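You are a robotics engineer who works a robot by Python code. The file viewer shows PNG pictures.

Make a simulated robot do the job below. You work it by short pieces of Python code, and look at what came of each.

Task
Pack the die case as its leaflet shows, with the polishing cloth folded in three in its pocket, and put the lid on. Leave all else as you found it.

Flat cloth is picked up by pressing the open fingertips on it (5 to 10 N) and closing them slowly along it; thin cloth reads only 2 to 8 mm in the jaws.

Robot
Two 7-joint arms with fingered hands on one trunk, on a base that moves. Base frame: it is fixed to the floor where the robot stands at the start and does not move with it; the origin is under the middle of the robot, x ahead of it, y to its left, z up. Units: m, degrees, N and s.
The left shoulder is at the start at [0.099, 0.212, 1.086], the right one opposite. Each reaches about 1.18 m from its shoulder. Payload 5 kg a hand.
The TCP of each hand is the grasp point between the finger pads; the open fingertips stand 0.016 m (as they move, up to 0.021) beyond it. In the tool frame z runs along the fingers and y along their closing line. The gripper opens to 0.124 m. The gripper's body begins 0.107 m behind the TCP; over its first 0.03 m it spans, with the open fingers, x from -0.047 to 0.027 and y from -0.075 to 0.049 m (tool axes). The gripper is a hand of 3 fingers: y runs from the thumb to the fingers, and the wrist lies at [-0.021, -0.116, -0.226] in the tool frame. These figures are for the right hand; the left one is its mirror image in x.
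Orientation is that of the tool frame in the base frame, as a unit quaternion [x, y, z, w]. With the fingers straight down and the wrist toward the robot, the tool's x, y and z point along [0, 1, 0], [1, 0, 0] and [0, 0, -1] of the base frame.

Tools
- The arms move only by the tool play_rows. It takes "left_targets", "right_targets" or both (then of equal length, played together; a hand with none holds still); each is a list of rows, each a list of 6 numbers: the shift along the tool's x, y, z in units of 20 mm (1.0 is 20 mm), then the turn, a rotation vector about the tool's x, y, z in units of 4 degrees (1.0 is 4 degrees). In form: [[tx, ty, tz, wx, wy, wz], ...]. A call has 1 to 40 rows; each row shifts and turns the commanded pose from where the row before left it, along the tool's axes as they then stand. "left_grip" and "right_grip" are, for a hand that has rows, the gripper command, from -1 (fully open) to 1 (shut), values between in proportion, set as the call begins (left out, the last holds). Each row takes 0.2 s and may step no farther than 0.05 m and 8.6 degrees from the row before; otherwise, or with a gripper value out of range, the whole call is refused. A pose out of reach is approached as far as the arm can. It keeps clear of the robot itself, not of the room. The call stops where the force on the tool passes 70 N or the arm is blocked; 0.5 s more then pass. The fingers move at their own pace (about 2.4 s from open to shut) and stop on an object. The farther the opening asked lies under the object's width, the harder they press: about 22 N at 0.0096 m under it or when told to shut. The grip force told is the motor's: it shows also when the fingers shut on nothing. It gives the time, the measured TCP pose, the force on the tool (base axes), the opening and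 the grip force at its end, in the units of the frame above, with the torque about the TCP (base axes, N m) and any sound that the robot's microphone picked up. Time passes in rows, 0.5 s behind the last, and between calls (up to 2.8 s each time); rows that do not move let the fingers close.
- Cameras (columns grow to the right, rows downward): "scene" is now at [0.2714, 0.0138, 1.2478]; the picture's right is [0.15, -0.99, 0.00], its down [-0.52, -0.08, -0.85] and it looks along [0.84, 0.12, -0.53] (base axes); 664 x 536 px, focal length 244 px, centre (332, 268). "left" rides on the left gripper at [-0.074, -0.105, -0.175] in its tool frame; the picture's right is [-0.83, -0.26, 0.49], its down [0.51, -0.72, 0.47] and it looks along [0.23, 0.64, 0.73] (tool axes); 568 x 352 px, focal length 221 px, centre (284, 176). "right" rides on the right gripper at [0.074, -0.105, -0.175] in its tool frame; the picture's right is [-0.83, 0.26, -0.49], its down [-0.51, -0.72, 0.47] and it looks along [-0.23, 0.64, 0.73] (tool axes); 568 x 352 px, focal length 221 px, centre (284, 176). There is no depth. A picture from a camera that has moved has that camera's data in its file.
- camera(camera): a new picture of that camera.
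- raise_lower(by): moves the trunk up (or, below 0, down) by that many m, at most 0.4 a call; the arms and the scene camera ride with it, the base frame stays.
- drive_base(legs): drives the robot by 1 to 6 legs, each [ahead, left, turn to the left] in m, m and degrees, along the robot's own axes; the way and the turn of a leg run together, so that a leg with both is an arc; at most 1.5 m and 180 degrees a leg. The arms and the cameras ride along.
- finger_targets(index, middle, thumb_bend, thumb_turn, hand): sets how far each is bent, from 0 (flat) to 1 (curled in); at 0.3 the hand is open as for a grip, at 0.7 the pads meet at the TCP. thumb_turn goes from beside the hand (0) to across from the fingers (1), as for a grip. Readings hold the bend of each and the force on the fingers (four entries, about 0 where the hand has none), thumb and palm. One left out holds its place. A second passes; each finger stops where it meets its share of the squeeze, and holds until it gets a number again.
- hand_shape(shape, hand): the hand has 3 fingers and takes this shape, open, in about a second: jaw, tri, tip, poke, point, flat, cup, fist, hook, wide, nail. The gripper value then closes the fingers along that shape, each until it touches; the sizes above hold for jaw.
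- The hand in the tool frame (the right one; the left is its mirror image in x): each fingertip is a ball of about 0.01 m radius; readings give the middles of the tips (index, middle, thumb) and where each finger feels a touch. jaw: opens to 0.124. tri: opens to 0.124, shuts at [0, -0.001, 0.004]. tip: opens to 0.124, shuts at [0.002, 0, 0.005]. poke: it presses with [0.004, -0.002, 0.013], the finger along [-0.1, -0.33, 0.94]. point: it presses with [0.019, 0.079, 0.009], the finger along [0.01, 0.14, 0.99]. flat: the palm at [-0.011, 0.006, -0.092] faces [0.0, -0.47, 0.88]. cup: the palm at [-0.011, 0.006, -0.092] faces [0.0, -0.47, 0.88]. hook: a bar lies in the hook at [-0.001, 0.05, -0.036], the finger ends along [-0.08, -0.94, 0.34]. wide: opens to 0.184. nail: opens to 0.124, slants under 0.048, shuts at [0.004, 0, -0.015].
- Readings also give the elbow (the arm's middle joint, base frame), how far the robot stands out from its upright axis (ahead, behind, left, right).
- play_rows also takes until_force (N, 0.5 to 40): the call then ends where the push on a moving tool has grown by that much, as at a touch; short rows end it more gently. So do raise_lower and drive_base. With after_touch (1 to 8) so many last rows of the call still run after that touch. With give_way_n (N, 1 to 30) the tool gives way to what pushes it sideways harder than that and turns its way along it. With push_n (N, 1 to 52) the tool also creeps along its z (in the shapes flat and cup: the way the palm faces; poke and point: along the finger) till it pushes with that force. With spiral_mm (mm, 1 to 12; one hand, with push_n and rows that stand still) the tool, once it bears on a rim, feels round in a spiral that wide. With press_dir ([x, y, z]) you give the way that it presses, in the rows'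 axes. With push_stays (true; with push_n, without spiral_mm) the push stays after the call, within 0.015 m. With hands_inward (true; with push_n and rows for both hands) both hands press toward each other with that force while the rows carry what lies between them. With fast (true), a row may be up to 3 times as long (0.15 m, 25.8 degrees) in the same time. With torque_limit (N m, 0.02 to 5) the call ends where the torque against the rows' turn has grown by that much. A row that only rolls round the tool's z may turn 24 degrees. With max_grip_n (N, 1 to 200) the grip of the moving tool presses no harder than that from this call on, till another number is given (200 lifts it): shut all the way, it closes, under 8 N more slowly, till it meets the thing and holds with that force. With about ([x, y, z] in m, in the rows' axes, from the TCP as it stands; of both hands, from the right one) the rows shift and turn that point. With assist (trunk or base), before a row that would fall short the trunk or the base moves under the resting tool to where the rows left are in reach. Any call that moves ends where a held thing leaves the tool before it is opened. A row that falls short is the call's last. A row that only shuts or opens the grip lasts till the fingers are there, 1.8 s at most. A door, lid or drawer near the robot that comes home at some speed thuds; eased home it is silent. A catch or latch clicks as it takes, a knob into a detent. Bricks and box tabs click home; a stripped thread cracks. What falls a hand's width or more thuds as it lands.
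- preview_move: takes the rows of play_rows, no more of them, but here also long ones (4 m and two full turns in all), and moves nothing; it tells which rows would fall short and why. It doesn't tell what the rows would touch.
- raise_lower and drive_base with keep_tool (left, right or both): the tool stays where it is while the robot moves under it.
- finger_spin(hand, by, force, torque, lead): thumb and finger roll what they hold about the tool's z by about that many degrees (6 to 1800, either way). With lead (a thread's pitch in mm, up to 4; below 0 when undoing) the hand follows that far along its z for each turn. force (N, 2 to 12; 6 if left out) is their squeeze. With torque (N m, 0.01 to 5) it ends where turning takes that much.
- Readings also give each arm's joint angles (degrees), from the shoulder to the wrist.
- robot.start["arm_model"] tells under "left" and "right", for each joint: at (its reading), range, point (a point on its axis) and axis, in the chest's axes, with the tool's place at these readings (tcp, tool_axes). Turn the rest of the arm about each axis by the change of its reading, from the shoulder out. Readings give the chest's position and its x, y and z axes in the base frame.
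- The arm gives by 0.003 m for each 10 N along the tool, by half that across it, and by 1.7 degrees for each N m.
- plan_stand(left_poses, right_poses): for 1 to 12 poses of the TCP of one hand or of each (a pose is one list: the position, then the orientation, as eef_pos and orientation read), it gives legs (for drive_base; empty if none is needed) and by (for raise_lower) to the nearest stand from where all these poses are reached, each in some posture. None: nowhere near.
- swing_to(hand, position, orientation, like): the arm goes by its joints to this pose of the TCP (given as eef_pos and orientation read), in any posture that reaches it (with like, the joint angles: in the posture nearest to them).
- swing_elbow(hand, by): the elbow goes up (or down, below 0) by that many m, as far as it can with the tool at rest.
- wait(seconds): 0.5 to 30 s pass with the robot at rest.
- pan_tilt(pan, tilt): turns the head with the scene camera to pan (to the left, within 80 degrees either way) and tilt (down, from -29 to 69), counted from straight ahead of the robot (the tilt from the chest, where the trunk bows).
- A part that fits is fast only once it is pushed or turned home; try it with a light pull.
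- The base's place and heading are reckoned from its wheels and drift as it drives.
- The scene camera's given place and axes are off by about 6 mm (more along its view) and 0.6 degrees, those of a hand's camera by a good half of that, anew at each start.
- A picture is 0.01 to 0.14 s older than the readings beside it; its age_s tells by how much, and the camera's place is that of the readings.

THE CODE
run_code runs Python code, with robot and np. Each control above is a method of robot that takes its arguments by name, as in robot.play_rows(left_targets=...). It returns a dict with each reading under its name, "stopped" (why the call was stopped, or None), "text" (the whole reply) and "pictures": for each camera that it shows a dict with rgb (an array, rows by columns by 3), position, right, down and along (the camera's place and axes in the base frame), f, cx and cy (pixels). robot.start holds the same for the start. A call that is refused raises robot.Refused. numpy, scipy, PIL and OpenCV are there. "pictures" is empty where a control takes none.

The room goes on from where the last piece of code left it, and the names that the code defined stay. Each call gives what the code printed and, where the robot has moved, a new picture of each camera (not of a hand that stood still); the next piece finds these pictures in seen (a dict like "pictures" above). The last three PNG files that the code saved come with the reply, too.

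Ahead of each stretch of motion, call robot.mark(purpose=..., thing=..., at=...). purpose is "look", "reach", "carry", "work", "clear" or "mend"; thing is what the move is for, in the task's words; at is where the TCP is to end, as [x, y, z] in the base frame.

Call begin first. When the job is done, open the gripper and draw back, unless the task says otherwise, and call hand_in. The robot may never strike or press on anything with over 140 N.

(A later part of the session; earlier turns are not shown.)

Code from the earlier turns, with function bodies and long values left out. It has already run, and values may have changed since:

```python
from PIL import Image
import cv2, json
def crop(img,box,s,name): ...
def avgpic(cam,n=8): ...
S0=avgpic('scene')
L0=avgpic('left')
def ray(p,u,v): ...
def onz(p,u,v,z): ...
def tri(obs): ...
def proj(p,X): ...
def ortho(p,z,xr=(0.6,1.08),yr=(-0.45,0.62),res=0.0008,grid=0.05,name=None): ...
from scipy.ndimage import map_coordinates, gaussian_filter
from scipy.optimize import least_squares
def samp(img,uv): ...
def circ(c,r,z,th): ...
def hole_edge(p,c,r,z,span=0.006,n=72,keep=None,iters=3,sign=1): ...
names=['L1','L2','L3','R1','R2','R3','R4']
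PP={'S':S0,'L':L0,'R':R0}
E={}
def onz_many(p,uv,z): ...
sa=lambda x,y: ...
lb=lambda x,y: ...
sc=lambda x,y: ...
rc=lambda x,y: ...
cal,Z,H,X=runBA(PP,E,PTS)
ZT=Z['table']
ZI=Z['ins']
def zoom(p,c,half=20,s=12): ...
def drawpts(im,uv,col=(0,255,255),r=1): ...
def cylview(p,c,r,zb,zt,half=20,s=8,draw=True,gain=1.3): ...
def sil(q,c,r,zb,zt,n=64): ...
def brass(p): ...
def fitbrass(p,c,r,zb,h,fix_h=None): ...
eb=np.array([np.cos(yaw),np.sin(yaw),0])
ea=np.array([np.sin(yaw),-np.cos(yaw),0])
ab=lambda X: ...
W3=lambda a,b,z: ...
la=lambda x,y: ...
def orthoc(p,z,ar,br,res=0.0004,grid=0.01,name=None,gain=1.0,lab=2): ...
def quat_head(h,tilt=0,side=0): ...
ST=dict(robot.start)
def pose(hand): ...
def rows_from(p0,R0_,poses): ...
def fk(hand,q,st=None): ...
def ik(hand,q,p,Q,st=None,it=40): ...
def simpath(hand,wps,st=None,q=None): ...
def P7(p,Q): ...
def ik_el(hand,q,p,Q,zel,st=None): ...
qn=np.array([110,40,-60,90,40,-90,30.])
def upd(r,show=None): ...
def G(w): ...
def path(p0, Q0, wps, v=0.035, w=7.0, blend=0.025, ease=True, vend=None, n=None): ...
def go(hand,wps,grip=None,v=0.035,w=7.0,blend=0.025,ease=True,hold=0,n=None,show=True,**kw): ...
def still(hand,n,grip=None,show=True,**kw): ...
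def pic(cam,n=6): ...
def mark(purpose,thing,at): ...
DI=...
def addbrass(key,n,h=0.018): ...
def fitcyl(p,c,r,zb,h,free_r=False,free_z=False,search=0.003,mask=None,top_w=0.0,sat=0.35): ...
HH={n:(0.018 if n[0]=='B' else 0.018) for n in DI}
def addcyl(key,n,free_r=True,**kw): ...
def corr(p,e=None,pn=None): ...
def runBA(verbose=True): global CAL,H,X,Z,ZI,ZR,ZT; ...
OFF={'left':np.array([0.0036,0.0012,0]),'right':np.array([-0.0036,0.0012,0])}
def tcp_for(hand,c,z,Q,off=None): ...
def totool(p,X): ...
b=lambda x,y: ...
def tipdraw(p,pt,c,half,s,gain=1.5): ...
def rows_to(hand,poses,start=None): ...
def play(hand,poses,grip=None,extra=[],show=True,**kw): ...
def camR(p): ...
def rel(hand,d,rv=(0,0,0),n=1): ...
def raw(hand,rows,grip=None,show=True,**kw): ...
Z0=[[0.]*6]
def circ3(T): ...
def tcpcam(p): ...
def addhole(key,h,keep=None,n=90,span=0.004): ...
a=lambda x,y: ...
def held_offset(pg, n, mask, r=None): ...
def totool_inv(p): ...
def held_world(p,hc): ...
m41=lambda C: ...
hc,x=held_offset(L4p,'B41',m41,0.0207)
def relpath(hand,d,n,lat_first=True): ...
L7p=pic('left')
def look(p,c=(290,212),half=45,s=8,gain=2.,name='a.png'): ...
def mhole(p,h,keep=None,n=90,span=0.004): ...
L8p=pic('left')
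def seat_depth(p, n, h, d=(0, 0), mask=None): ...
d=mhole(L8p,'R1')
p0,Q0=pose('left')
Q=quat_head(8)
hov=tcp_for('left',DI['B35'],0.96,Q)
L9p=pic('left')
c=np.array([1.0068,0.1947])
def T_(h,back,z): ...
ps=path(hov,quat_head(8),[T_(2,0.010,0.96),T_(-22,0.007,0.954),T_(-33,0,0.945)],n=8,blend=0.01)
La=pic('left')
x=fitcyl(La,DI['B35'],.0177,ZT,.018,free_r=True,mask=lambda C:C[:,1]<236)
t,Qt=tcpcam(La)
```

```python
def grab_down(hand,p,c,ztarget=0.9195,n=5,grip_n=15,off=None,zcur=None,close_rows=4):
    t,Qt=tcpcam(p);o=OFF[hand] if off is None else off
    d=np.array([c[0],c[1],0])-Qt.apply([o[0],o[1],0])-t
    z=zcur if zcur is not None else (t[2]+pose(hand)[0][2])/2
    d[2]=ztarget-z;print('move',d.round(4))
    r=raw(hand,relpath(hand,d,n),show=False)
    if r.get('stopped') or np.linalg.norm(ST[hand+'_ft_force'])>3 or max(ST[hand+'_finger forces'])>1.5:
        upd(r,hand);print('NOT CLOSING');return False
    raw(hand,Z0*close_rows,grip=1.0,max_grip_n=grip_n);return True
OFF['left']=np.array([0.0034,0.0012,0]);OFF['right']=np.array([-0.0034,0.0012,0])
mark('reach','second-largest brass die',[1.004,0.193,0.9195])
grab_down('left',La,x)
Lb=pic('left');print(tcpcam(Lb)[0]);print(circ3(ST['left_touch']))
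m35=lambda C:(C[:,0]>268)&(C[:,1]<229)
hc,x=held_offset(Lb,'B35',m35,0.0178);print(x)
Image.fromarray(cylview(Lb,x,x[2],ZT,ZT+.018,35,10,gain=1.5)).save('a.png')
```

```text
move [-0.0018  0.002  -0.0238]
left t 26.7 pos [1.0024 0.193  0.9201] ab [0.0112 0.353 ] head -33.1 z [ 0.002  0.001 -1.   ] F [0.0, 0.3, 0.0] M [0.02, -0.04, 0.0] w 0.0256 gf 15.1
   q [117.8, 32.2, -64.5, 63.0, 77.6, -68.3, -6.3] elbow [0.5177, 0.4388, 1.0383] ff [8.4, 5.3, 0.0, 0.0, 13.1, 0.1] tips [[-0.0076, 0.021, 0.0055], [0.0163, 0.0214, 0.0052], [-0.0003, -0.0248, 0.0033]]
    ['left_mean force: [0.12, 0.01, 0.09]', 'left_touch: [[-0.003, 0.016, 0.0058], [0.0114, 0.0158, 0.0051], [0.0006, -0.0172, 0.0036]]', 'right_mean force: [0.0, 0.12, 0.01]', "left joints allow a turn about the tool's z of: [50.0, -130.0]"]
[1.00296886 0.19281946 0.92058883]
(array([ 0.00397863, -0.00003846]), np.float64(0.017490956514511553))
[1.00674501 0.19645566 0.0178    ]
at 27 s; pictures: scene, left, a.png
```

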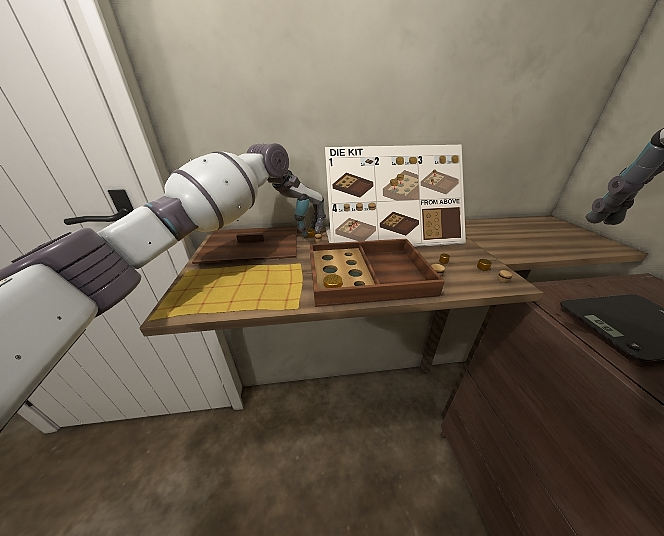

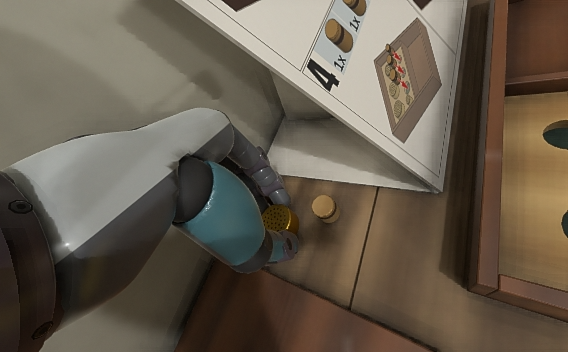

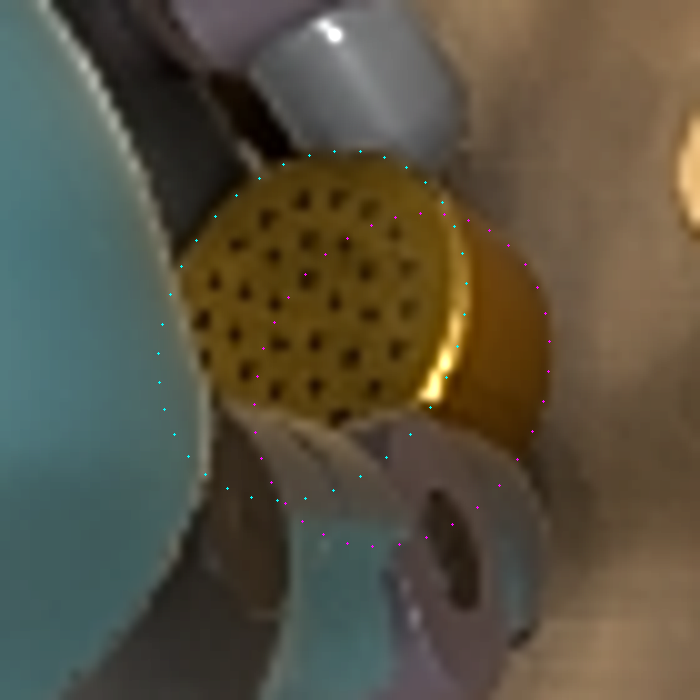

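```python
def foot_tool(pg,hc): t,Qt=tcpcam(pg);return Qt.inv().apply(held_world(pg,hc)-t)
ft=foot_tool(Lb,hc);print(ft)
p0,Q0=pose('left');Q=quat_head(-30)
end=np.array([*H['L2'][:2],ZI+0.007])-Q.apply(ft)
mark('carry','second-largest brass die',end-[0,0,0.01])
r=go('left',[(p0+[0,0,0.035]-ea*0.008,Q0),(W3(-0.012,0.31,0.985),Q0),(W3(-0.008,0.21,0.99),Q),(end+[0.004,0.003,0.04],Q),(end,Q)],v=0.038,blend=0.022)
Lc=pic('left');PP['Lc']=Lc
w=held_world(Lc,hc);print('foot',w,'shift',(H['L2'][:2]-w[:2])*1000)
def showholes(p,c=(295,205),half=70,s=6,gain=1.8,name='a.png'):
    im,T=zoom(p,c,half,s);im=np.clip(im*float(gain),0,255).astype(np.uint8);th=np.linspace(0,2*np.pi,24,endpoint=False)
    for h in names:
        uv=T(proj(corr(p),circ(H[h],H[h][2],ZI,th)));drawpts(im,uv,(255,0,0))
        for k,tx in((0,h),(6,'90'),(12,'180'),(18,'270')): cv2.putText(im,tx,(int(uv[k][0]),int(uv[k][1])),0,0.4,(0,255,255))
    if name:Image.fromarray(im).save(name)
    return im
showholes(Lc);
```

```text
[0.00513414 0.00120777 0.01868519]
left t 29.9 pos [0.7652 0.0878 0.9522] ab [0.0497 0.0964] head -29.8 z [-0.001 -0.003 -1.   ] F [-0.3, -0.3, -0.6] M [-0.01, -0.02, -0.01] w 0.0259 gf 14.8
   q [117.3, 45.1, -67.1, 110.2, 69.6, -76.5, 33.2] elbow [0.4562, 0.5277, 1.0429] ff [8.5, 5.5, 0.0, 0.0, 13.1, 0.0] tips [[-0.0076, 0.021, 0.0055], [0.0163, 0.0214, 0.0052], [-0.0003, -0.0248, 0.0033]]
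    ['left_touch: [[-0.0047, 0.0161, 0.0042], [0.0119, 0.0161, 0.0051], [0.0012, -0.0173, 0.0043]]', "left joints allow a turn about the tool's z of: [190.0, -160.0]"]
foot [0.77006125 0.09258612 0.93278201] shift [-0.55878246 -0.24397276]
at 30 s; pictures: scene, left, a.png
```

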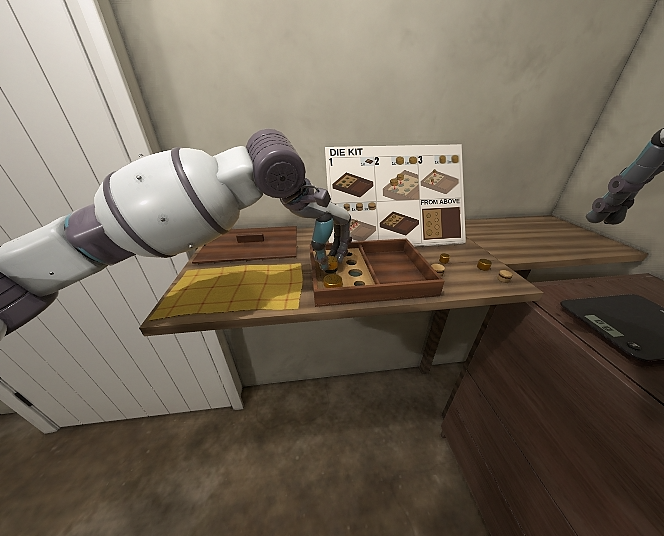

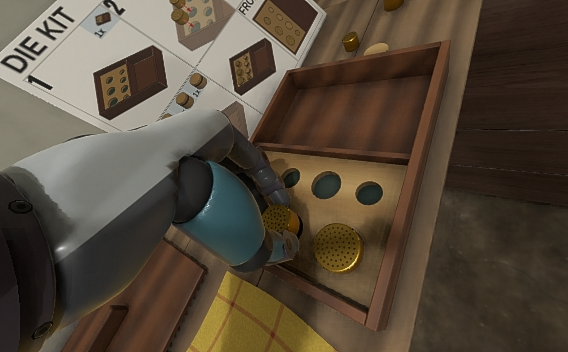

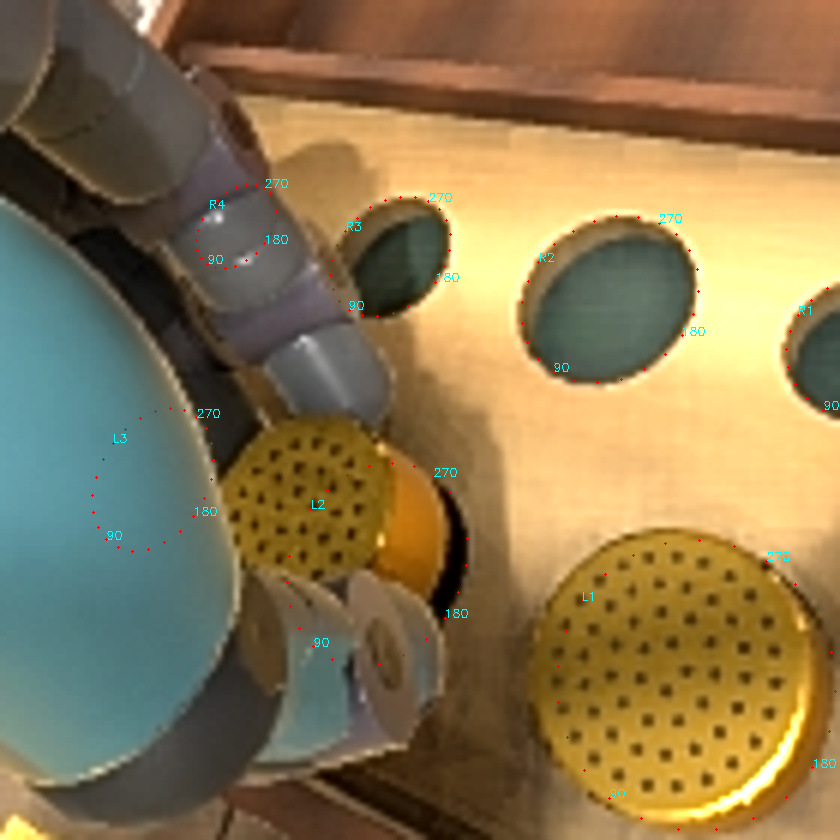

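```python
def refine_pose(p,obs):
    # obs: {hole:uvs}; adjusts only this picture's pose noise
    def f(x):
        q=corr(p,None,x);r=[x/np.array([.0007]*3+[.001]*3)]
        for h,uv in obs.items():
            w=onz_many(q,uv,ZI);d=np.linalg.norm(w-q['position'],axis=1)
            e=(np.hypot(w[:,0]-H[h][0],w[:,1]-H[h][1])-H[h][2]-0.0001)/d*q['f'];r.append(e/0.2/np.sqrt(max(len(uv)/8,1)))
        return np.concatenate(r)
    s=least_squares(f,np.zeros(6),loss='soft_l1',x_scale=.001);p['pn']=s.x;print('pn',(s.x[:3]*1000).round(2),np.degrees(s.x[3:]).round(2),'cost',round(s.cost,2))
def align(key,hc,n,hole,keeps,mask,r):
    p=PP[key];obs={h:addhole(key,h,keep=k,n=(90 if h!=hole else 150),span=(0.004 if h!=hole else 0.002)) for h,k in keeps.items()}
    refine_pose(p,obs);w=held_world(p,hc)
    x=fitcyl(p,w,r,w[2],HH[n],mask=mask,search=.0015)
    print('foot',w.round(4),'above',round((w[2]-ZI)*1000,1),'shift grip-based',((H[hole][:2]-w[:2])*1000).round(2),'refit',((H[hole][:2]-x[:2])*1000).round(2))
    return H[hole][:2]-(w[:2]+x[:2])/2,w[2]-ZI
d,hgt=align('Lc',hc,'B35','L2',{'R1':None,'R2':None,'R3':lambda t:(t>110)&(t<350),'L2':lambda t:(t>190)&(t<260)},m35,0.0178)
```

```text
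Lc R1 [0.7173 0.0184] 0.0248 0.00013 90 d [0.3 0.5]
Lc R2 [0.7615 0.0305] 0.0337 0.00016 90 d [0.1 0.5]
Lc R3 [0.8085 0.0433] 0.0276 0.00017 60 d [-0.6  0.2]
Lc L2 [0.7683 0.0916] 0.0341 0.00013 29 d [-1.2 -0.7]
pn [ 0.02 -0.38 -1.24] [ 0.01 -0.01  0.03] cost 15.67
foot [0.7694 0.0924 0.9339] above 8.0 shift grip-based [ 0.07 -0.08] refit [1.05 0.27]
at 30 s; pictures: none, as the robot has not moved
```

```python
E.pop(('Lc','L2'))
def feed(hand,d,hgt,key,hc):
    rows=rel(hand,[d[0],d[1],-(hgt-0.002)],n=2)+rel(hand,[0,0,-0.009],n=7)
    r=raw(hand,rows,until_force=3.0)
    p=pic(hand);PP_last[hand]=p;w=held_world(p,hc);print('foot',w.round(4),'depth',round((ZI-w[2])*1000,1),'tcp over insert',round((tcpcam(p)[0][2]+pose(hand)[0][2])/2-ZI,4));return p
PP_last={}
Ld=feed('left',[0.0003,0.0001],0.0075,'Lc',hc)
mhole(Ld,'R1');mhole(Ld,'R2')
Image.fromarray(np.hstack([look(p,name=None,half=35,s=9) for p in(Lc,Ld)])).save('a.png')
```

```text
STOPPED: stopped in row 9 (left hand): the force on the tool changed by as much as was asked; the commanded pose now lies on the row's line, as far along as the tool got
left t 32.5 pos [0.7666 0.0899 0.9408] ab [0.048  0.0983] head -29.8 z [-0.001 -0.003 -1.   ] F [0.3, 0.1, 0.8] M [-0.01, 0.0, -0.01] w 0.0252 gf 14.8
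   q [116.3, 45.2, -67.2, 110.3, 68.8, -75.8, 33.1] elbow [0.4575, 0.5277, 1.0365] ff [9.0, 6.5, 0.0, 0.0, 14.0, 0.0] tips [[-0.0076, 0.021, 0.0055], [0.0163, 0.0214, 0.0052], [0.0012, -0.0252, 0.0039]]
    ['left_touch: [[-0.0038, 0.0161, 0.0057], [0.012, 0.0159, 0.0044], [0.0022, -0.0166, 0.0039]]', "left joints allow a turn about the tool's z of: [190.0, -160.0]", "stopped in row 9 (left hand): the force on the tool changed by as much as was asked; the commanded pose now lies on the row's line, as far along as the tool got"]
foot [0.7704 0.0928 0.9228] depth 3.1 tcp over insert 0.0152
R1 [0.7171 0.0176] 0.0249 0.00011 90 d [ 0.1 -0.3]
R2 [0.7616 0.0298] 0.034 0.00015 90 d [ 0.3 -0.2]
at 32 s; pictures: scene, left, a.png
```

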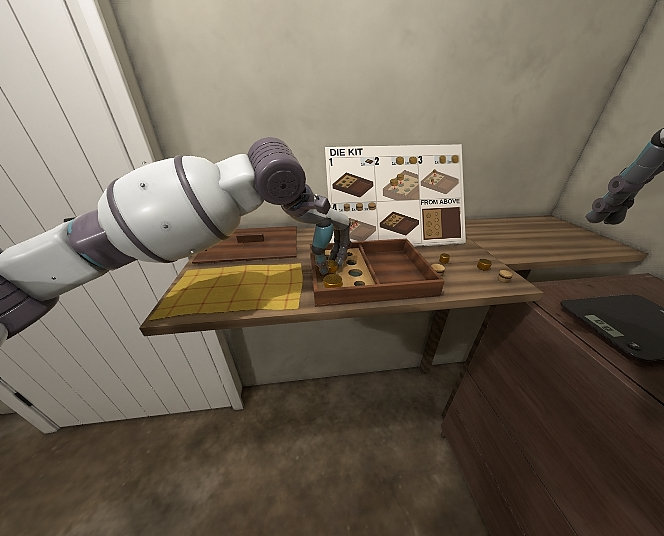

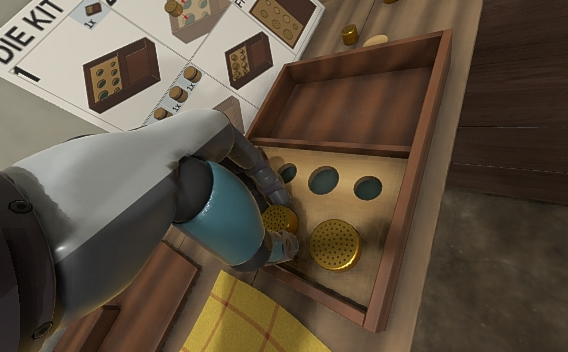

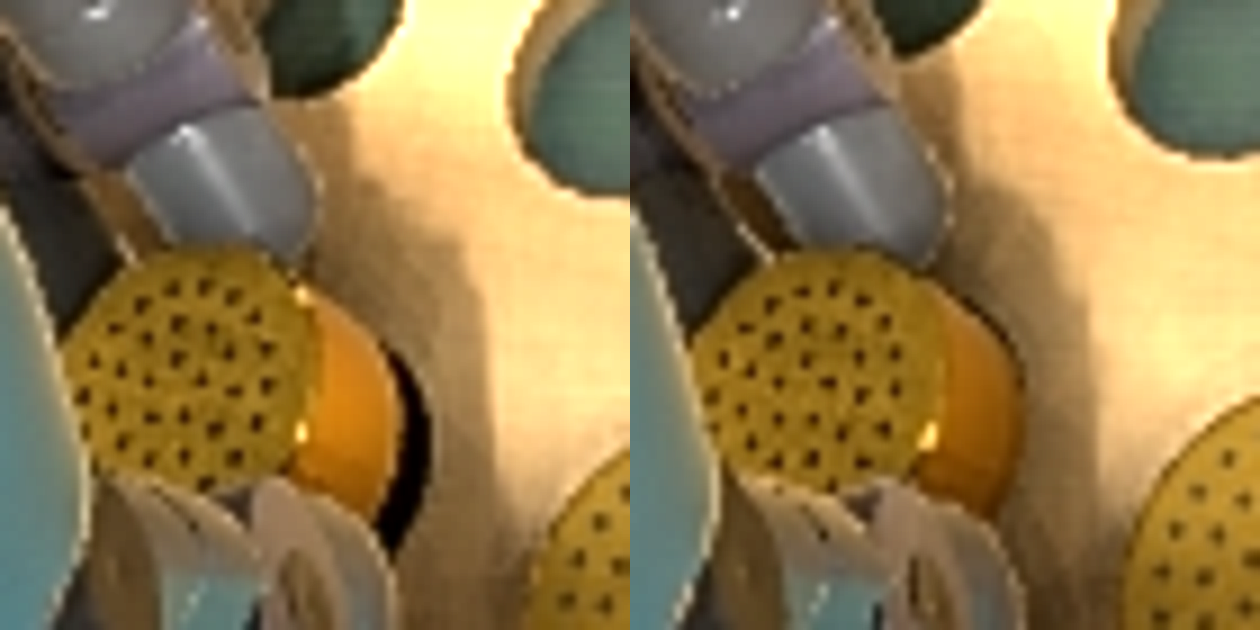

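```python
mark('clear','second-largest brass die',W3(-0.13,0.22,1.01))
r=raw('left',Z0*2,grip=G(0.034),show=False)
Le=pic('left');d=mhole(Le,'R2');sd_=seat_depth(Le,'B35','L2',d,m35);print(sd_)
look(Le,half=35,s=9)
if sd_[1]<0.0115:
    p0,Q0=pose('left')
    r=go('left',[(p0+[0,0,0.04],Q0),(W3(-0.02,0.14,1.005),quat_head(-20)),(W3(-0.13,0.22,1.01),quat_head(0))],v=0.04)
    Lf=pic('left')
```

```text
R2 [0.7616 0.0297] 0.0339 0.00016 90 d [ 0.2 -0.2]
(np.float64(0.8399804561112325), np.float64(0.012500000000000008))
at 34 s; pictures: scene, left, a.png
```

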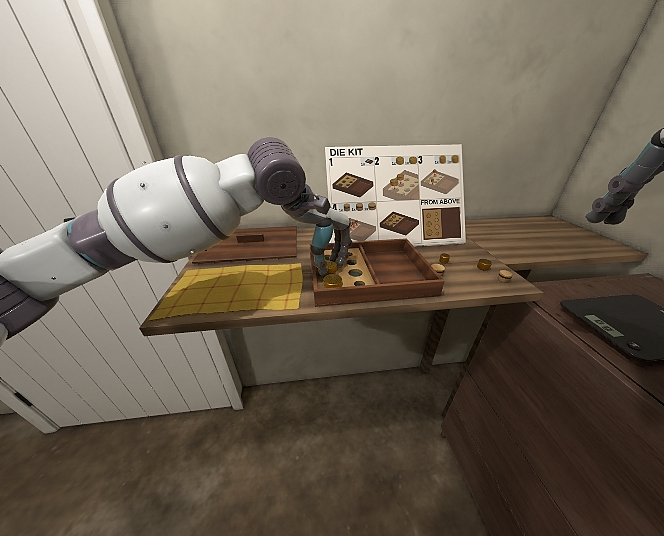

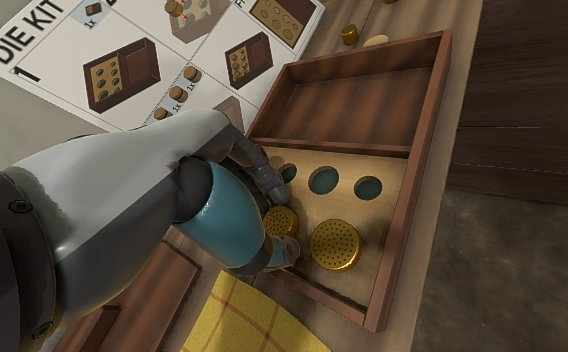

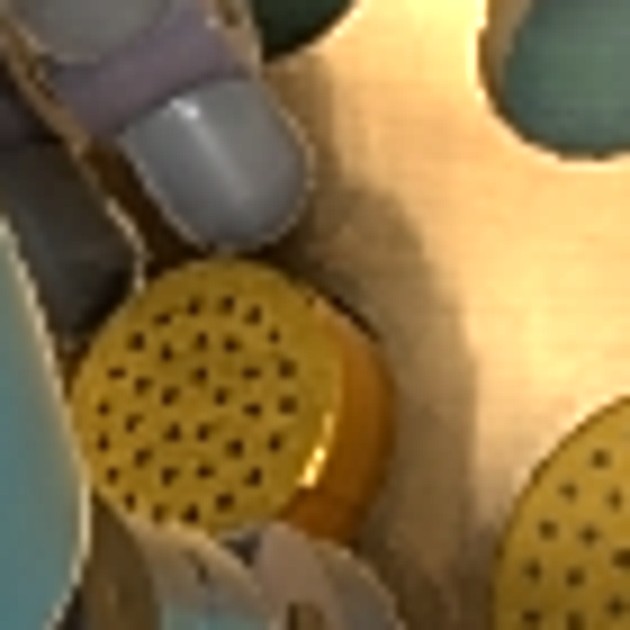

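```python
p0,Q0=pose('left')
r=go('left',[(p0+[0,0,0.04],Q0),(W3(-0.02,0.14,1.005),quat_head(-20)),(W3(-0.13,0.22,1.01),quat_head(0))],v=0.04)
Lf=pic('left')
# hole depth from the crescent
def hole_depth(p,h):
    q=corr(p);g=p['rgb'].astype(float);g=g[...,0]-g[...,1];c=H[h];v=c[:2]-q['position'][:2];a0=np.arctan2(v[1],v[0]);th=a0+np.linspace(-.7,.7,30);res=[]
    for dz in np.arange(.004,.014,.00025):
        res.append((np.mean(samp(g,proj(q,circ(c,c[2],ZI-dz+.0008,th)))-samp(g,proj(q,circ(c,c[2],ZI-dz-.0008,th)))),dz))
    return max(res)
print([hole_depth(Lc,h) for h in('R1','R2')],hole_depth(L0,'L2'),hole_depth(L0,'L3'))
Image.fromarray(np.hstack([cylview(Lf,H['L2'],.0178,ZI,ZI+.010,30,10,gain=1.5),cylview(Lf,H['L3'],.015,ZI,ZI,30,10,gain=1.5)])).save('a.png')
orthoc(Lb,ZT,(-.06,.12),(.19,.44),res=.0003,name='b.png',gain=1.3);
```

```text
left t 36.1 pos [0.8378 0.2932 1.0095] ab [-0.1291  0.2209] head -0.3 z [-0.006  0.    -1.   ] F [-0.2, 0.4, -0.1] M [0.06, 0.01, 0.01] w 0.0336 gf 0.0
   q [121.6, 54.0, -65.0, 99.3, 65.8, -84.1, 41.1] elbow [0.4095, 0.5787, 1.0733] ff [0.0, 0.0, 0.0, 0.1, 0.0, 0.0] tips [[-0.0095, 0.0265, 0.0049], [0.0164, 0.0267, 0.0055], [0.0006, -0.028, 0.0039]]
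    ["left joints allow a turn about the tool's z of: [170.0, -150.0]"]
[(np.float64(5.759719559804879), np.float64(0.007750000000000003)), (np.float64(6.200354431799399), np.float64(0.007500000000000003))] (np.float64(7.93493181923892), np.float64(0.007500000000000003)) (np.float64(6.24641131369198), np.float64(0.008000000000000004))
at 36 s; pictures: scene, left, a.png, b.png
```

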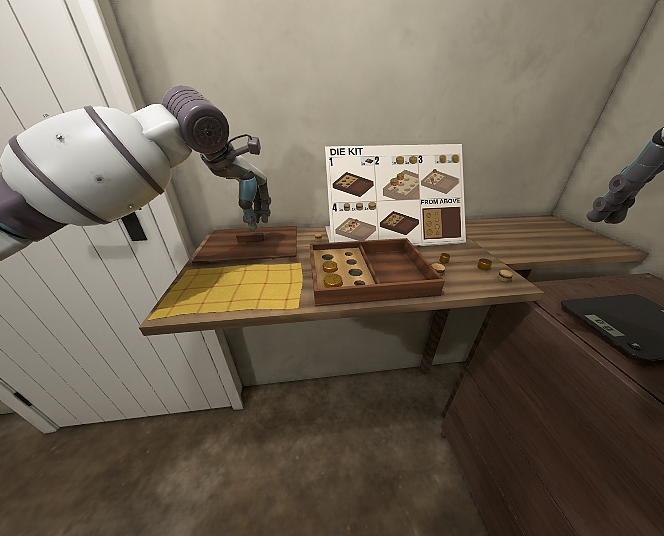

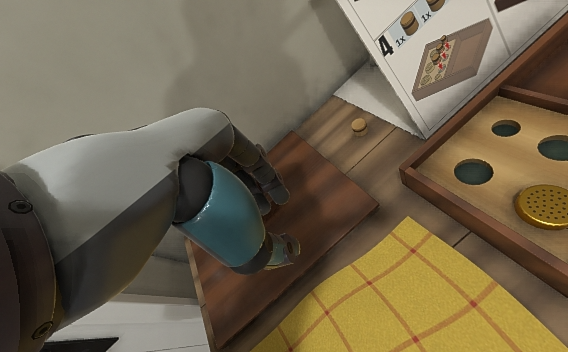

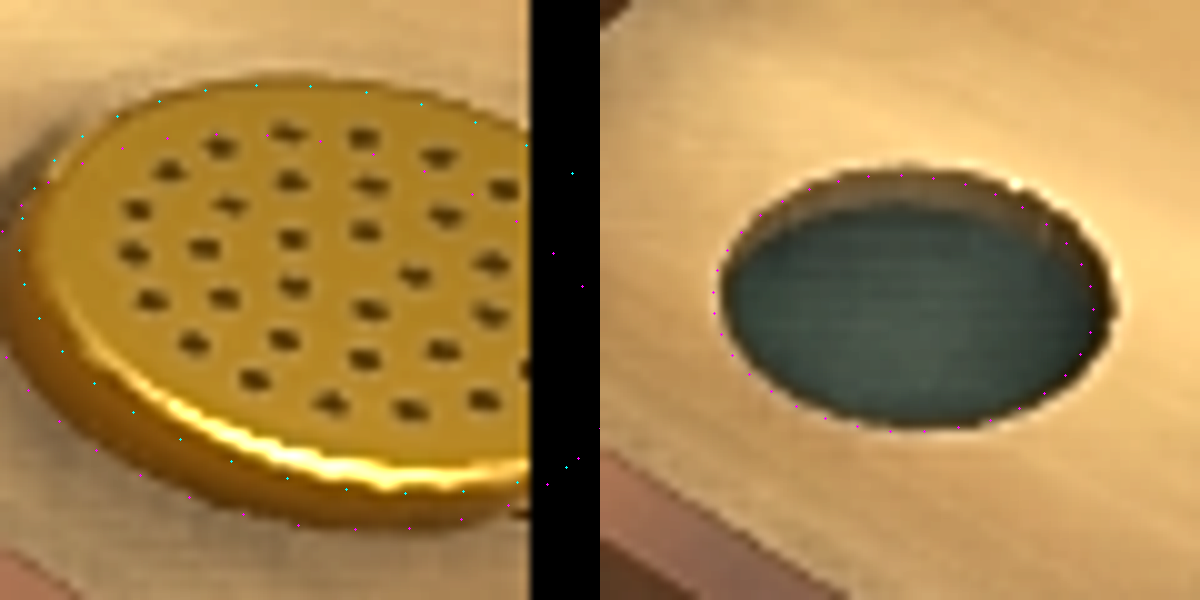

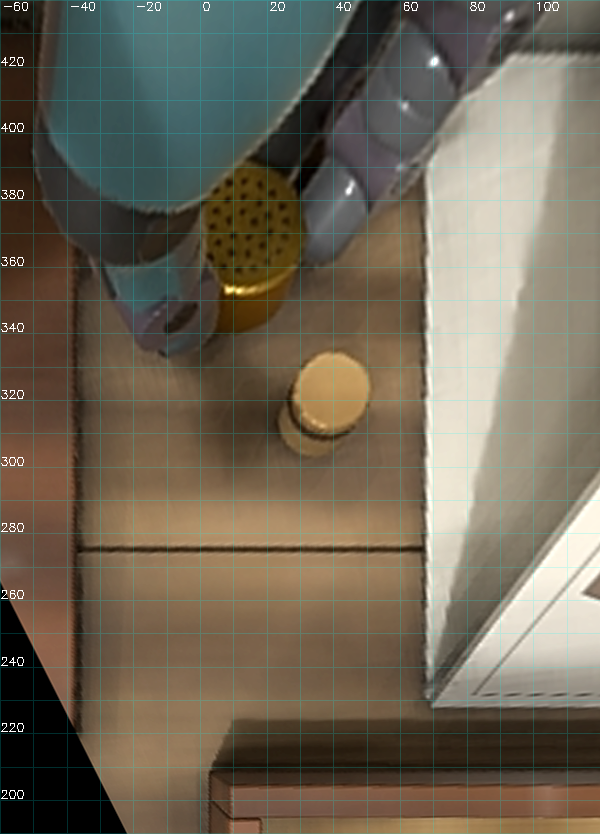

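```python
Q=quat_head(8);tgt=tcp_for('right',DI['B29'],1.0,Q)+[-0.01,0,0]
qr,e,el=ik_el('right',qn,tgt,Q,1.12);print(qr.round(0),el)
q0=np.array(ST['right_joint angles'])
for s in np.linspace(0,1,9):
    t,Rt,pts,_=fk('right',q0+(qr-q0)*s);print(t.round(3),ab(t),Rt.apply([0,0,1]).round(2),pts[3].round(3),pts[5].round(3))
print('right wall',onz(corr(S0),556,217,ZT),ab(onz(corr(S0),556,217,ZT)),ab(onz(corr(S0),647,255,ZT)))
```

```text
[132.  56. -81.  95.  75. -72.  33.] [ 0.39532238 -0.58639881  1.12      ]
[ 0.578 -0.314  1.126] [ 0.3876 -0.1905] [ 0.  0. -1.] [ 0.123 -0.62   1.332] [ 0.462 -0.336  1.351]
[ 0.593 -0.397  1.127] [ 0.4711 -0.1979] [ 0.06  0.1  -0.99] [ 0.09  -0.653  1.268] [ 0.463 -0.426  1.343]
[ 0.61  -0.455  1.104] [ 0.532  -0.1971] [ 0.09  0.19 -0.98] [ 0.084 -0.676  1.198] [ 0.472 -0.497  1.314]
[ 0.638 -0.483  1.067] [ 0.5658 -0.1782] [ 0.1   0.27 -0.96] [ 0.104 -0.688  1.134] [ 0.498 -0.54   1.272]
[ 0.677 -0.478  1.029] [ 0.5719 -0.1393] [ 0.08  0.33 -0.94] [ 0.148 -0.688  1.083] [ 0.541 -0.55   1.232]
[ 0.724 -0.447  0.998] [ 0.5539 -0.0854] [ 0.04  0.33 -0.94] [ 0.208 -0.677  1.053] [ 0.597 -0.528  1.203]
[ 0.772 -0.398  0.982] [ 0.5195 -0.0255] [ 0.    0.28 -0.96] [ 0.275 -0.656  1.049] [ 0.655 -0.478  1.193]
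[ 0.818 -0.344  0.982] [0.4798 0.0321] [-0.02  0.17 -0.98] [ 0.341 -0.625  1.072] [ 0.707 -0.411  1.201]
[ 0.857 -0.299  1.   ] [0.4467 0.0822] [ 0.  0. -1.] [ 0.395 -0.586  1.12 ] [ 0.745 -0.336  1.226]
right wall [ 1.31087493 -0.7257827   0.90189463] [0.979  0.4064] [0.9618 0.097 ]
at 36 s; pictures: none, as the robot has not moved
```

```python
mark('reach','29 mm brass die',[*DI['B29'][:2],0.9195])
r=upd(robot.swing_to(hand='right',position=tgt.tolist(),orientation=Q.as_quat().tolist(),like=qr.tolist()),'right')
R1p=pic('right');PP['R1']=R1p
for n in('B29','B23','W32','W26'): print(n,proj(corr(R1p),[*DI[n][:2],ZT+.009]))
crop(R1p['rgb'],(0,0,568,352),2,'a.png')
```

```text
STOPPED: stopped (right hand): the arm was blocked (forearm on something outside); the commanded pose is now the measured one
right t 40.8 pos [ 0.7192 -0.4565  1.0052] ab [ 0.5622 -0.0925] head -7.6 z [ 0.042  0.318 -0.947] F [-0.3, 0.0, -0.6] M [0.0, -0.02, -0.02] w 0.1238 gf 0.0
   q [98.8, 80.7, -43.7, 107.6, 84.8, -69.4, 39.3] elbow [0.2009, -0.6797, 1.0627] ff [0.1, 0.1, 0.0, 0.0, 0.0, 0.1] tips [[0.0088, 0.0706, 0.0038], [-0.0159, 0.0723, 0.0054], [0.0003, -0.0718, 0.0012]]
    ['the right forearm leant on something, up to 142 N', 'hardest press of base, trunk or arm so far: 118 N', 'stops so far: 1', 'stopped (right hand): the arm was blocked (forearm on something outside); the commanded pose is now the measured one']
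B29 [195.45332503 149.86663695]
B23 [143.76123539 128.39215373]
W32 [ 97.49476244 149.82457763]
W26 [201.05373408 177.57514446]
at 41 s; hardest press of base, trunk or arm so far: 118 N; pictures: scene, right, a.png
```

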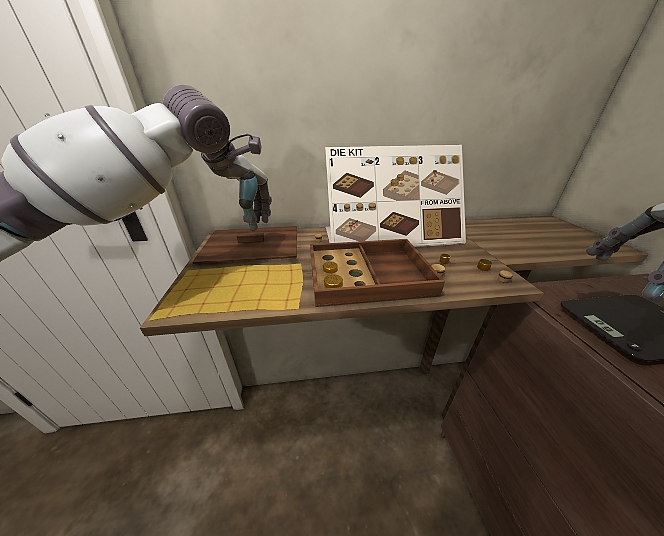

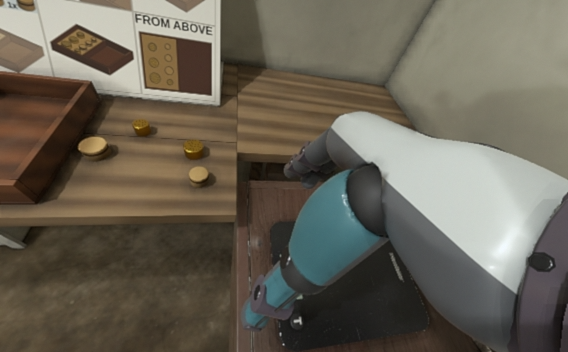

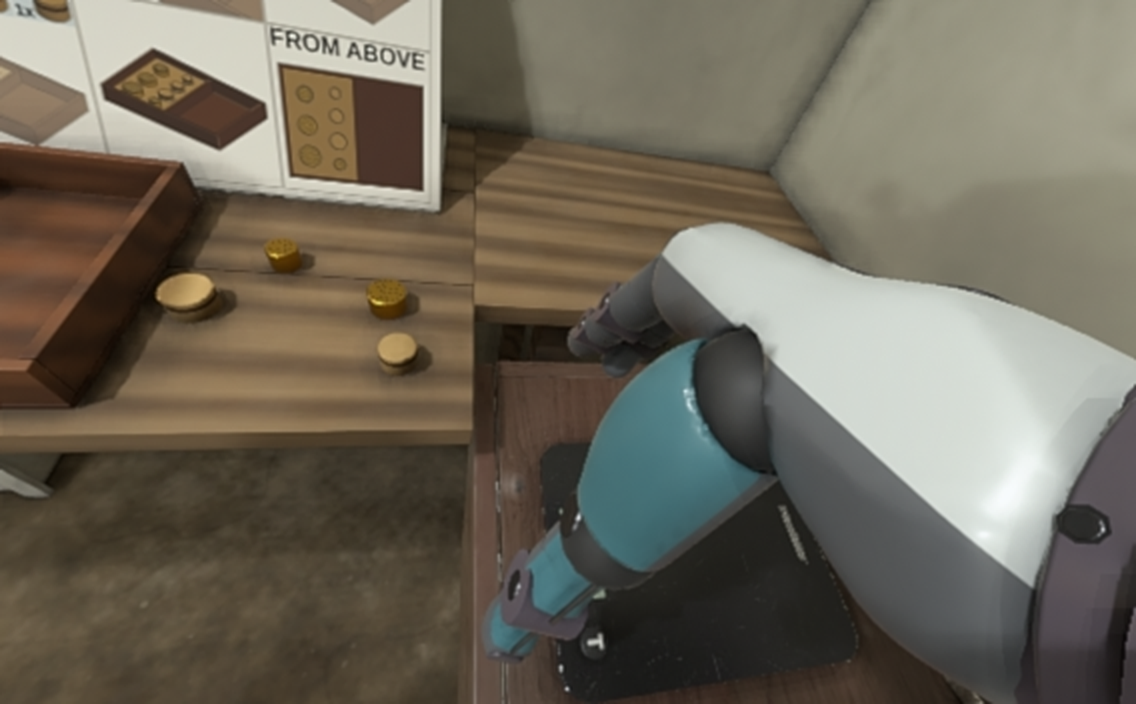

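```python
print(r['text'])
mark('look','obstacle at the right forearm',ST['right_eef_pos'])
r=upd(robot.pan_tilt(pan=-70,tilt=30))
S1=pic('scene');print({k:v for k,v in S1.items() if k!='rgb'})
t,Rt,pts,_=fk('right',ST['right_joint angles'])
print(pts.round(3),proj(corr(S1),pts).round(0))
crop(S1['rgb'],(0,0,664,536),2,'a.png')
```

```text
clock: 40.8
left_eef_pos: [0.8383, 0.2926, 1.0107]
left_orientation: [0.708, 0.706, -0.001, -0.003]
left_ft_force: [0.2, 0.4, 0.9]
left_moment: [-0.02, 0.0, -0.01]
left_gripper_width: 0.0336
left_grip_force: 0.1
left_shape: jaw
left_bend: [0.59, 0.59, 0.59, 1.0]
left_finger forces: [0.0, 0.0, 0.0, 0.1, 0.0, 0.0]
left_fingertips: [[-0.0095, 0.0265, 0.0049], [0.0164, 0.0267, 0.0055], [0.0006, -0.028, 0.0039]]
left_joint angles: [121.6, 53.8, -65.0, 99.3, 65.7, -84.3, 41.1]
left_elbow: [0.4056, 0.5815, 1.0752]
right_eef_pos: [0.7192, -0.4565, 1.0052]
right_orientation: [0.742, 0.65, 0.122, -0.107]
right_ft_force: [-0.3, 0.0, -0.6]
right_moment: [0.0, -0.02, -0.02]
right_gripper_width: 0.1238
right_grip_force: 0.0
right_shape: jaw
right_bend: [0.3, 0.3, 0.3, 0.97]
right_finger forces: [0.1, 0.1, 0.0, 0.0, 0.0, 0.1]
right_fingertips: [[0.0088, 0.0706, 0.0038], [-0.0159, 0.0723, 0.0054], [0.0003, -0.0718, 0.0012]]
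right_joint angles: [98.8, 80.7, -43.7, 107.6, 84.8, -69.4, 39.3]
right_elbow: [0.2009, -0.6797, 1.0627]
the right forearm leant on something, up to 142 N
trunk travel left (down, up): [-0.274, 0.289]
robot x, y, heading: [-0.0013, 0.0001, -0.2]
stands out: [0.913, 0.297, 0.672, 0.761]
chest position: [0.0819, -0.0004, 1.0988]
chest axes: [[0.8072, -0.0002, -0.5903], [-0.0002, 1.0, -0.0007], [0.5903, 0.0007, 0.8072]]
head pan, tilt: [8.3, 31.9]
hardest press of base, trunk or arm so far: 118 N
stops so far: 1
stopped (right hand): the arm was blocked (forearm on something outside); the commanded pose is now the measured one
{'position': array([ 0.2106, -0.0897,  1.2504]), 'right': array([-0.9398, -0.3418,  0.    ]), 'down': array([-0.1711,  0.4706, -0.8656]), 'along': array([ 0.2958, -0.8135, -0.5007]), 'f': 243.8, 'cx': 332.0, 'cy': 268.0, 'age_s': 0.038, 'cam': 'scene'}
[[ 0.1   -0.129  1.086]
 [ 0.1   -0.213  1.086]
 [ 0.121 -0.354  1.075]
 [ 0.202 -0.681  1.062]
 [ 0.338 -0.656  1.111]
 [ 0.593 -0.535  1.211]
 [ 0.628 -0.525  1.17 ]] [[674. 679.]
 [567. 430.]
 [486. 303.]
 [421. 218.]
 [364. 195.]
 [230. 149.]
 [218. 170.]]
at 43 s; hardest press of base, trunk or arm so far: 118 N; pictures: scene, a.png
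```

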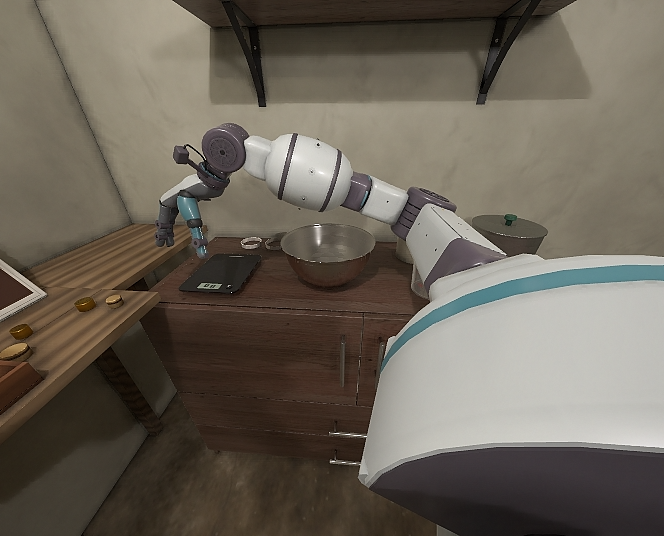

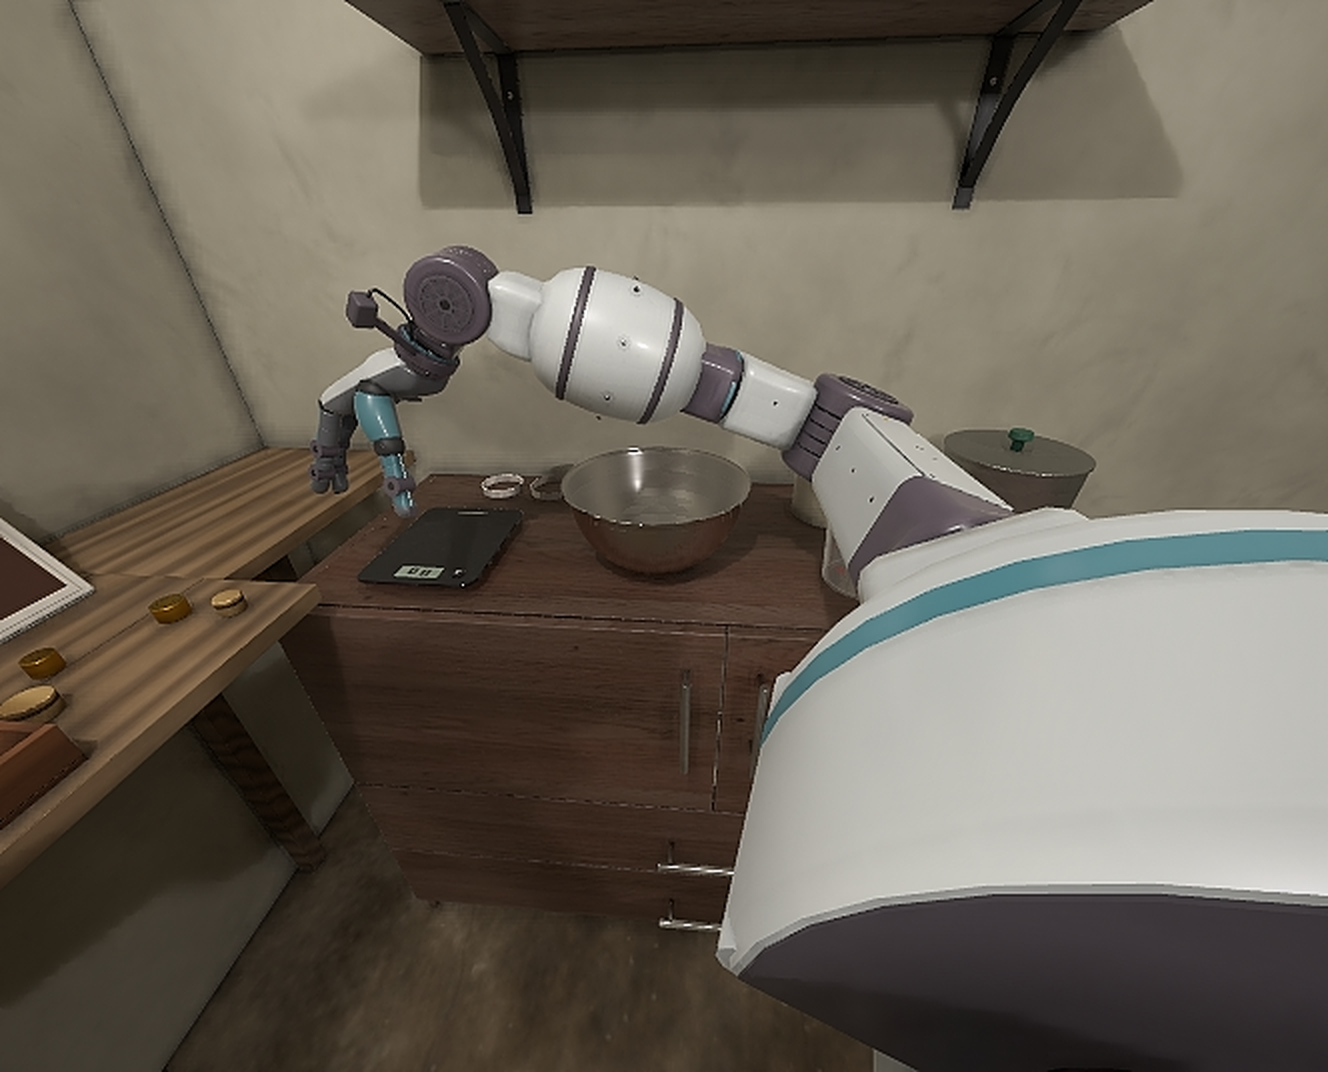

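```python
crop(S1['rgb'],(270,170,560,320),5,'a.png')
q1=corr(S1)
# sideboard height from the scale seen in two pictures
print('scale corner',tri([(corr(S0),560,304),(q1,179,290),(corr(R1p),541/2,450/2)]))
print('scale corner',tri([(q1,179,290),(corr(R1p),541/2,450/2)]),tri([(corr(S0),560,304),(q1,179,290)]))
print('foot',onz(q1,217,453,0))
for z in(0.76,0.80,0.84):
    print(z,'front edge',onz(q1,160,301,z).round(3),onz(q1,410,315,z).round(3),'jar foot',onz(q1,405,262,z).round(3),'jug',onz(q1,420,296,z).round(3),'bowl',onz(q1,328,280,z).round(3),'back',onz(q1,380,242,z).round(3))
```

```text
scale corner (array([ 0.7854, -0.4524,  0.8684]), array([0.0014, 0.0009, 0.0014]))
scale corner (array([ 0.7853, -0.452 ,  0.8697]), array([0.0009, 0.0009])) (array([ 0.7848, -0.4527,  0.8683]), array([0.001, 0.001]))
foot [ 0.87376846 -0.4012959   0.        ]
0.76 front edge [ 0.956 -0.49   0.76 ] [ 0.184 -0.693  0.76 ] jar foot [ 0.231 -1.027  0.76 ] jug [ 0.161 -0.802  0.76 ] bowl [ 0.484 -0.791  0.76 ] back [ 0.366 -1.194  0.76 ]
0.8 front edge [ 0.895 -0.457  0.8  ] [ 0.186 -0.644  0.8  ] jar foot [ 0.229 -0.95   0.8  ] jug [ 0.164 -0.744  0.8  ] bowl [ 0.461 -0.734  0.8  ] back [ 0.353 -1.104  0.8  ]
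0.84 front edge [ 0.834 -0.424  0.84 ] [ 0.188 -0.595  0.84 ] jar foot [ 0.227 -0.873  0.84 ] jug [ 0.168 -0.685  0.84 ] bowl [ 0.439 -0.676  0.84 ] back [ 0.34  -1.014  0.84 ]
at 43 s; hardest press of base, trunk or arm so far: 118 N; pictures: a.png
```

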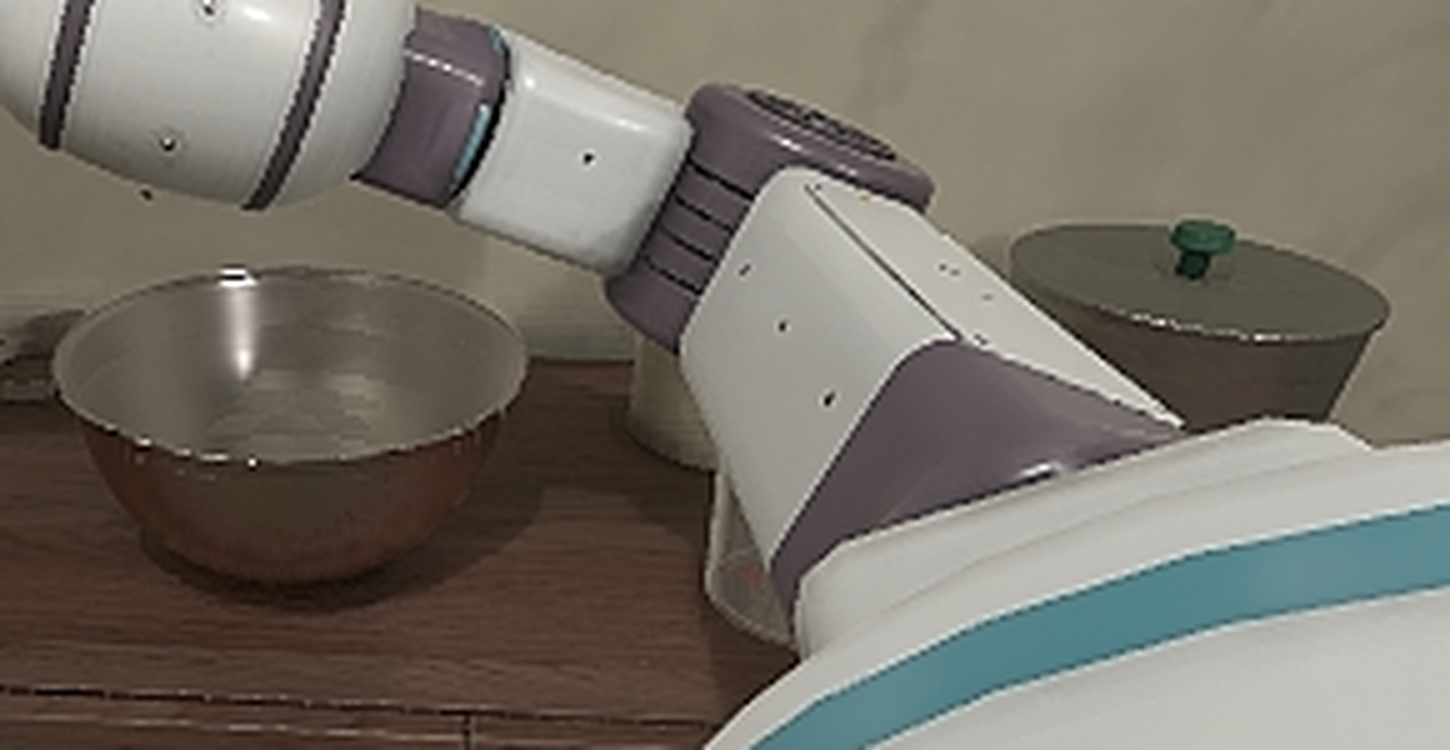

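```python
mark('mend','right elbow off the jug',np.array(ST['right_eef_pos'])+[0,0,0.13])
r=upd(robot.raise_lower(by=0.13),'right')
print(r['text'])
S2=pic('scene')
crop(S2['rgb'],(230,170,560,370),4,'a.png')
```

```text
right t 44.8 pos [ 0.7196 -0.4568  1.133 ] ab [ 0.5626 -0.0922] head -7.6 z [ 0.045  0.317 -0.947] F [0.1, 0.3, 0.0] M [-0.05, 0.0, 0.01] w 0.1238 gf 0.0
   q [77.2, 70.3, -20.9, 104.5, 77.5, -80.0, 36.9] elbow [0.2277, -0.6579, 1.1172] ff [0.0, 0.0, 0.0, 0.0, 0.0, 0.1] tips [[0.0088, 0.0706, 0.0038], [-0.0159, 0.0723, 0.0054], [0.0003, -0.0718, 0.0012]]
    ['hardest press of base, trunk or arm so far: 118 N', 'stops so far: 1']
clock: 44.8
left_eef_pos: [0.8392, 0.2925, 1.1397]
left_orientation: [0.709, 0.705, -0.003, -0.001]
left_ft_force: [-0.4, 0.6, -0.1]
left_moment: [0.0, 0.03, -0.01]
left_gripper_width: 0.0336
left_grip_force: 0.1
left_shape: jaw
left_bend: [0.59, 0.59, 0.59, 1.0]
left_finger forces: [0.0, 0.0, 0.0, 0.1, 0.0, 0.0]
left_fingertips: [[-0.0095, 0.0265, 0.0049], [0.0164, 0.0267, 0.0055], [0.0006, -0.028, 0.0039]]
left_joint angles: [98.1, 42.3, -37.5, 95.4, 51.8, -97.4, 30.9]
left_elbow: [0.4303, 0.5191, 1.1029]
right_eef_pos: [0.7196, -0.4568, 1.133]
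right_orientation: [0.742, 0.65, 0.123, -0.106]
right_ft_force: [0.1, 0.3, 0.0]
right_moment: [-0.05, 0.0, 0.01]
right_gripper_width: 0.1238
right_grip_force: 0.0
right_shape: jaw
right_bend: [0.3, 0.3, 0.3, 0.97]
right_finger forces: [0.0, 0.0, 0.0, 0.0, 0.0, 0.1]
right_fingertips: [[0.0088, 0.0706, 0.0038], [-0.0159, 0.0723, 0.0054], [0.0003, -0.0718, 0.0012]]
right_joint angles: [77.2, 70.3, -20.9, 104.5, 77.5, -80.0, 36.9]
right_elbow: [0.2277, -0.6579, 1.1172]
trunk travel left (down, up): [-0.404, 0.159]
robot x, y, heading: [-0.0012, 0.0001, -0.2]
stands out: [0.914, 0.269, 0.615, 0.746]
chest position: [0.0612, -0.0008, 1.2192]
chest axes: [[0.8714, 0.0, -0.4905], [0.0, 1.0, 0.0], [0.4905, 0.0, 0.8714]]
head pan, tilt: [-70.0, 30.0]
hardest press of base, trunk or arm so far: 118 N
stops so far: 1
at 45 s; hardest press of base, trunk or arm so far: 118 N; pictures: scene, right, left, a.png
```

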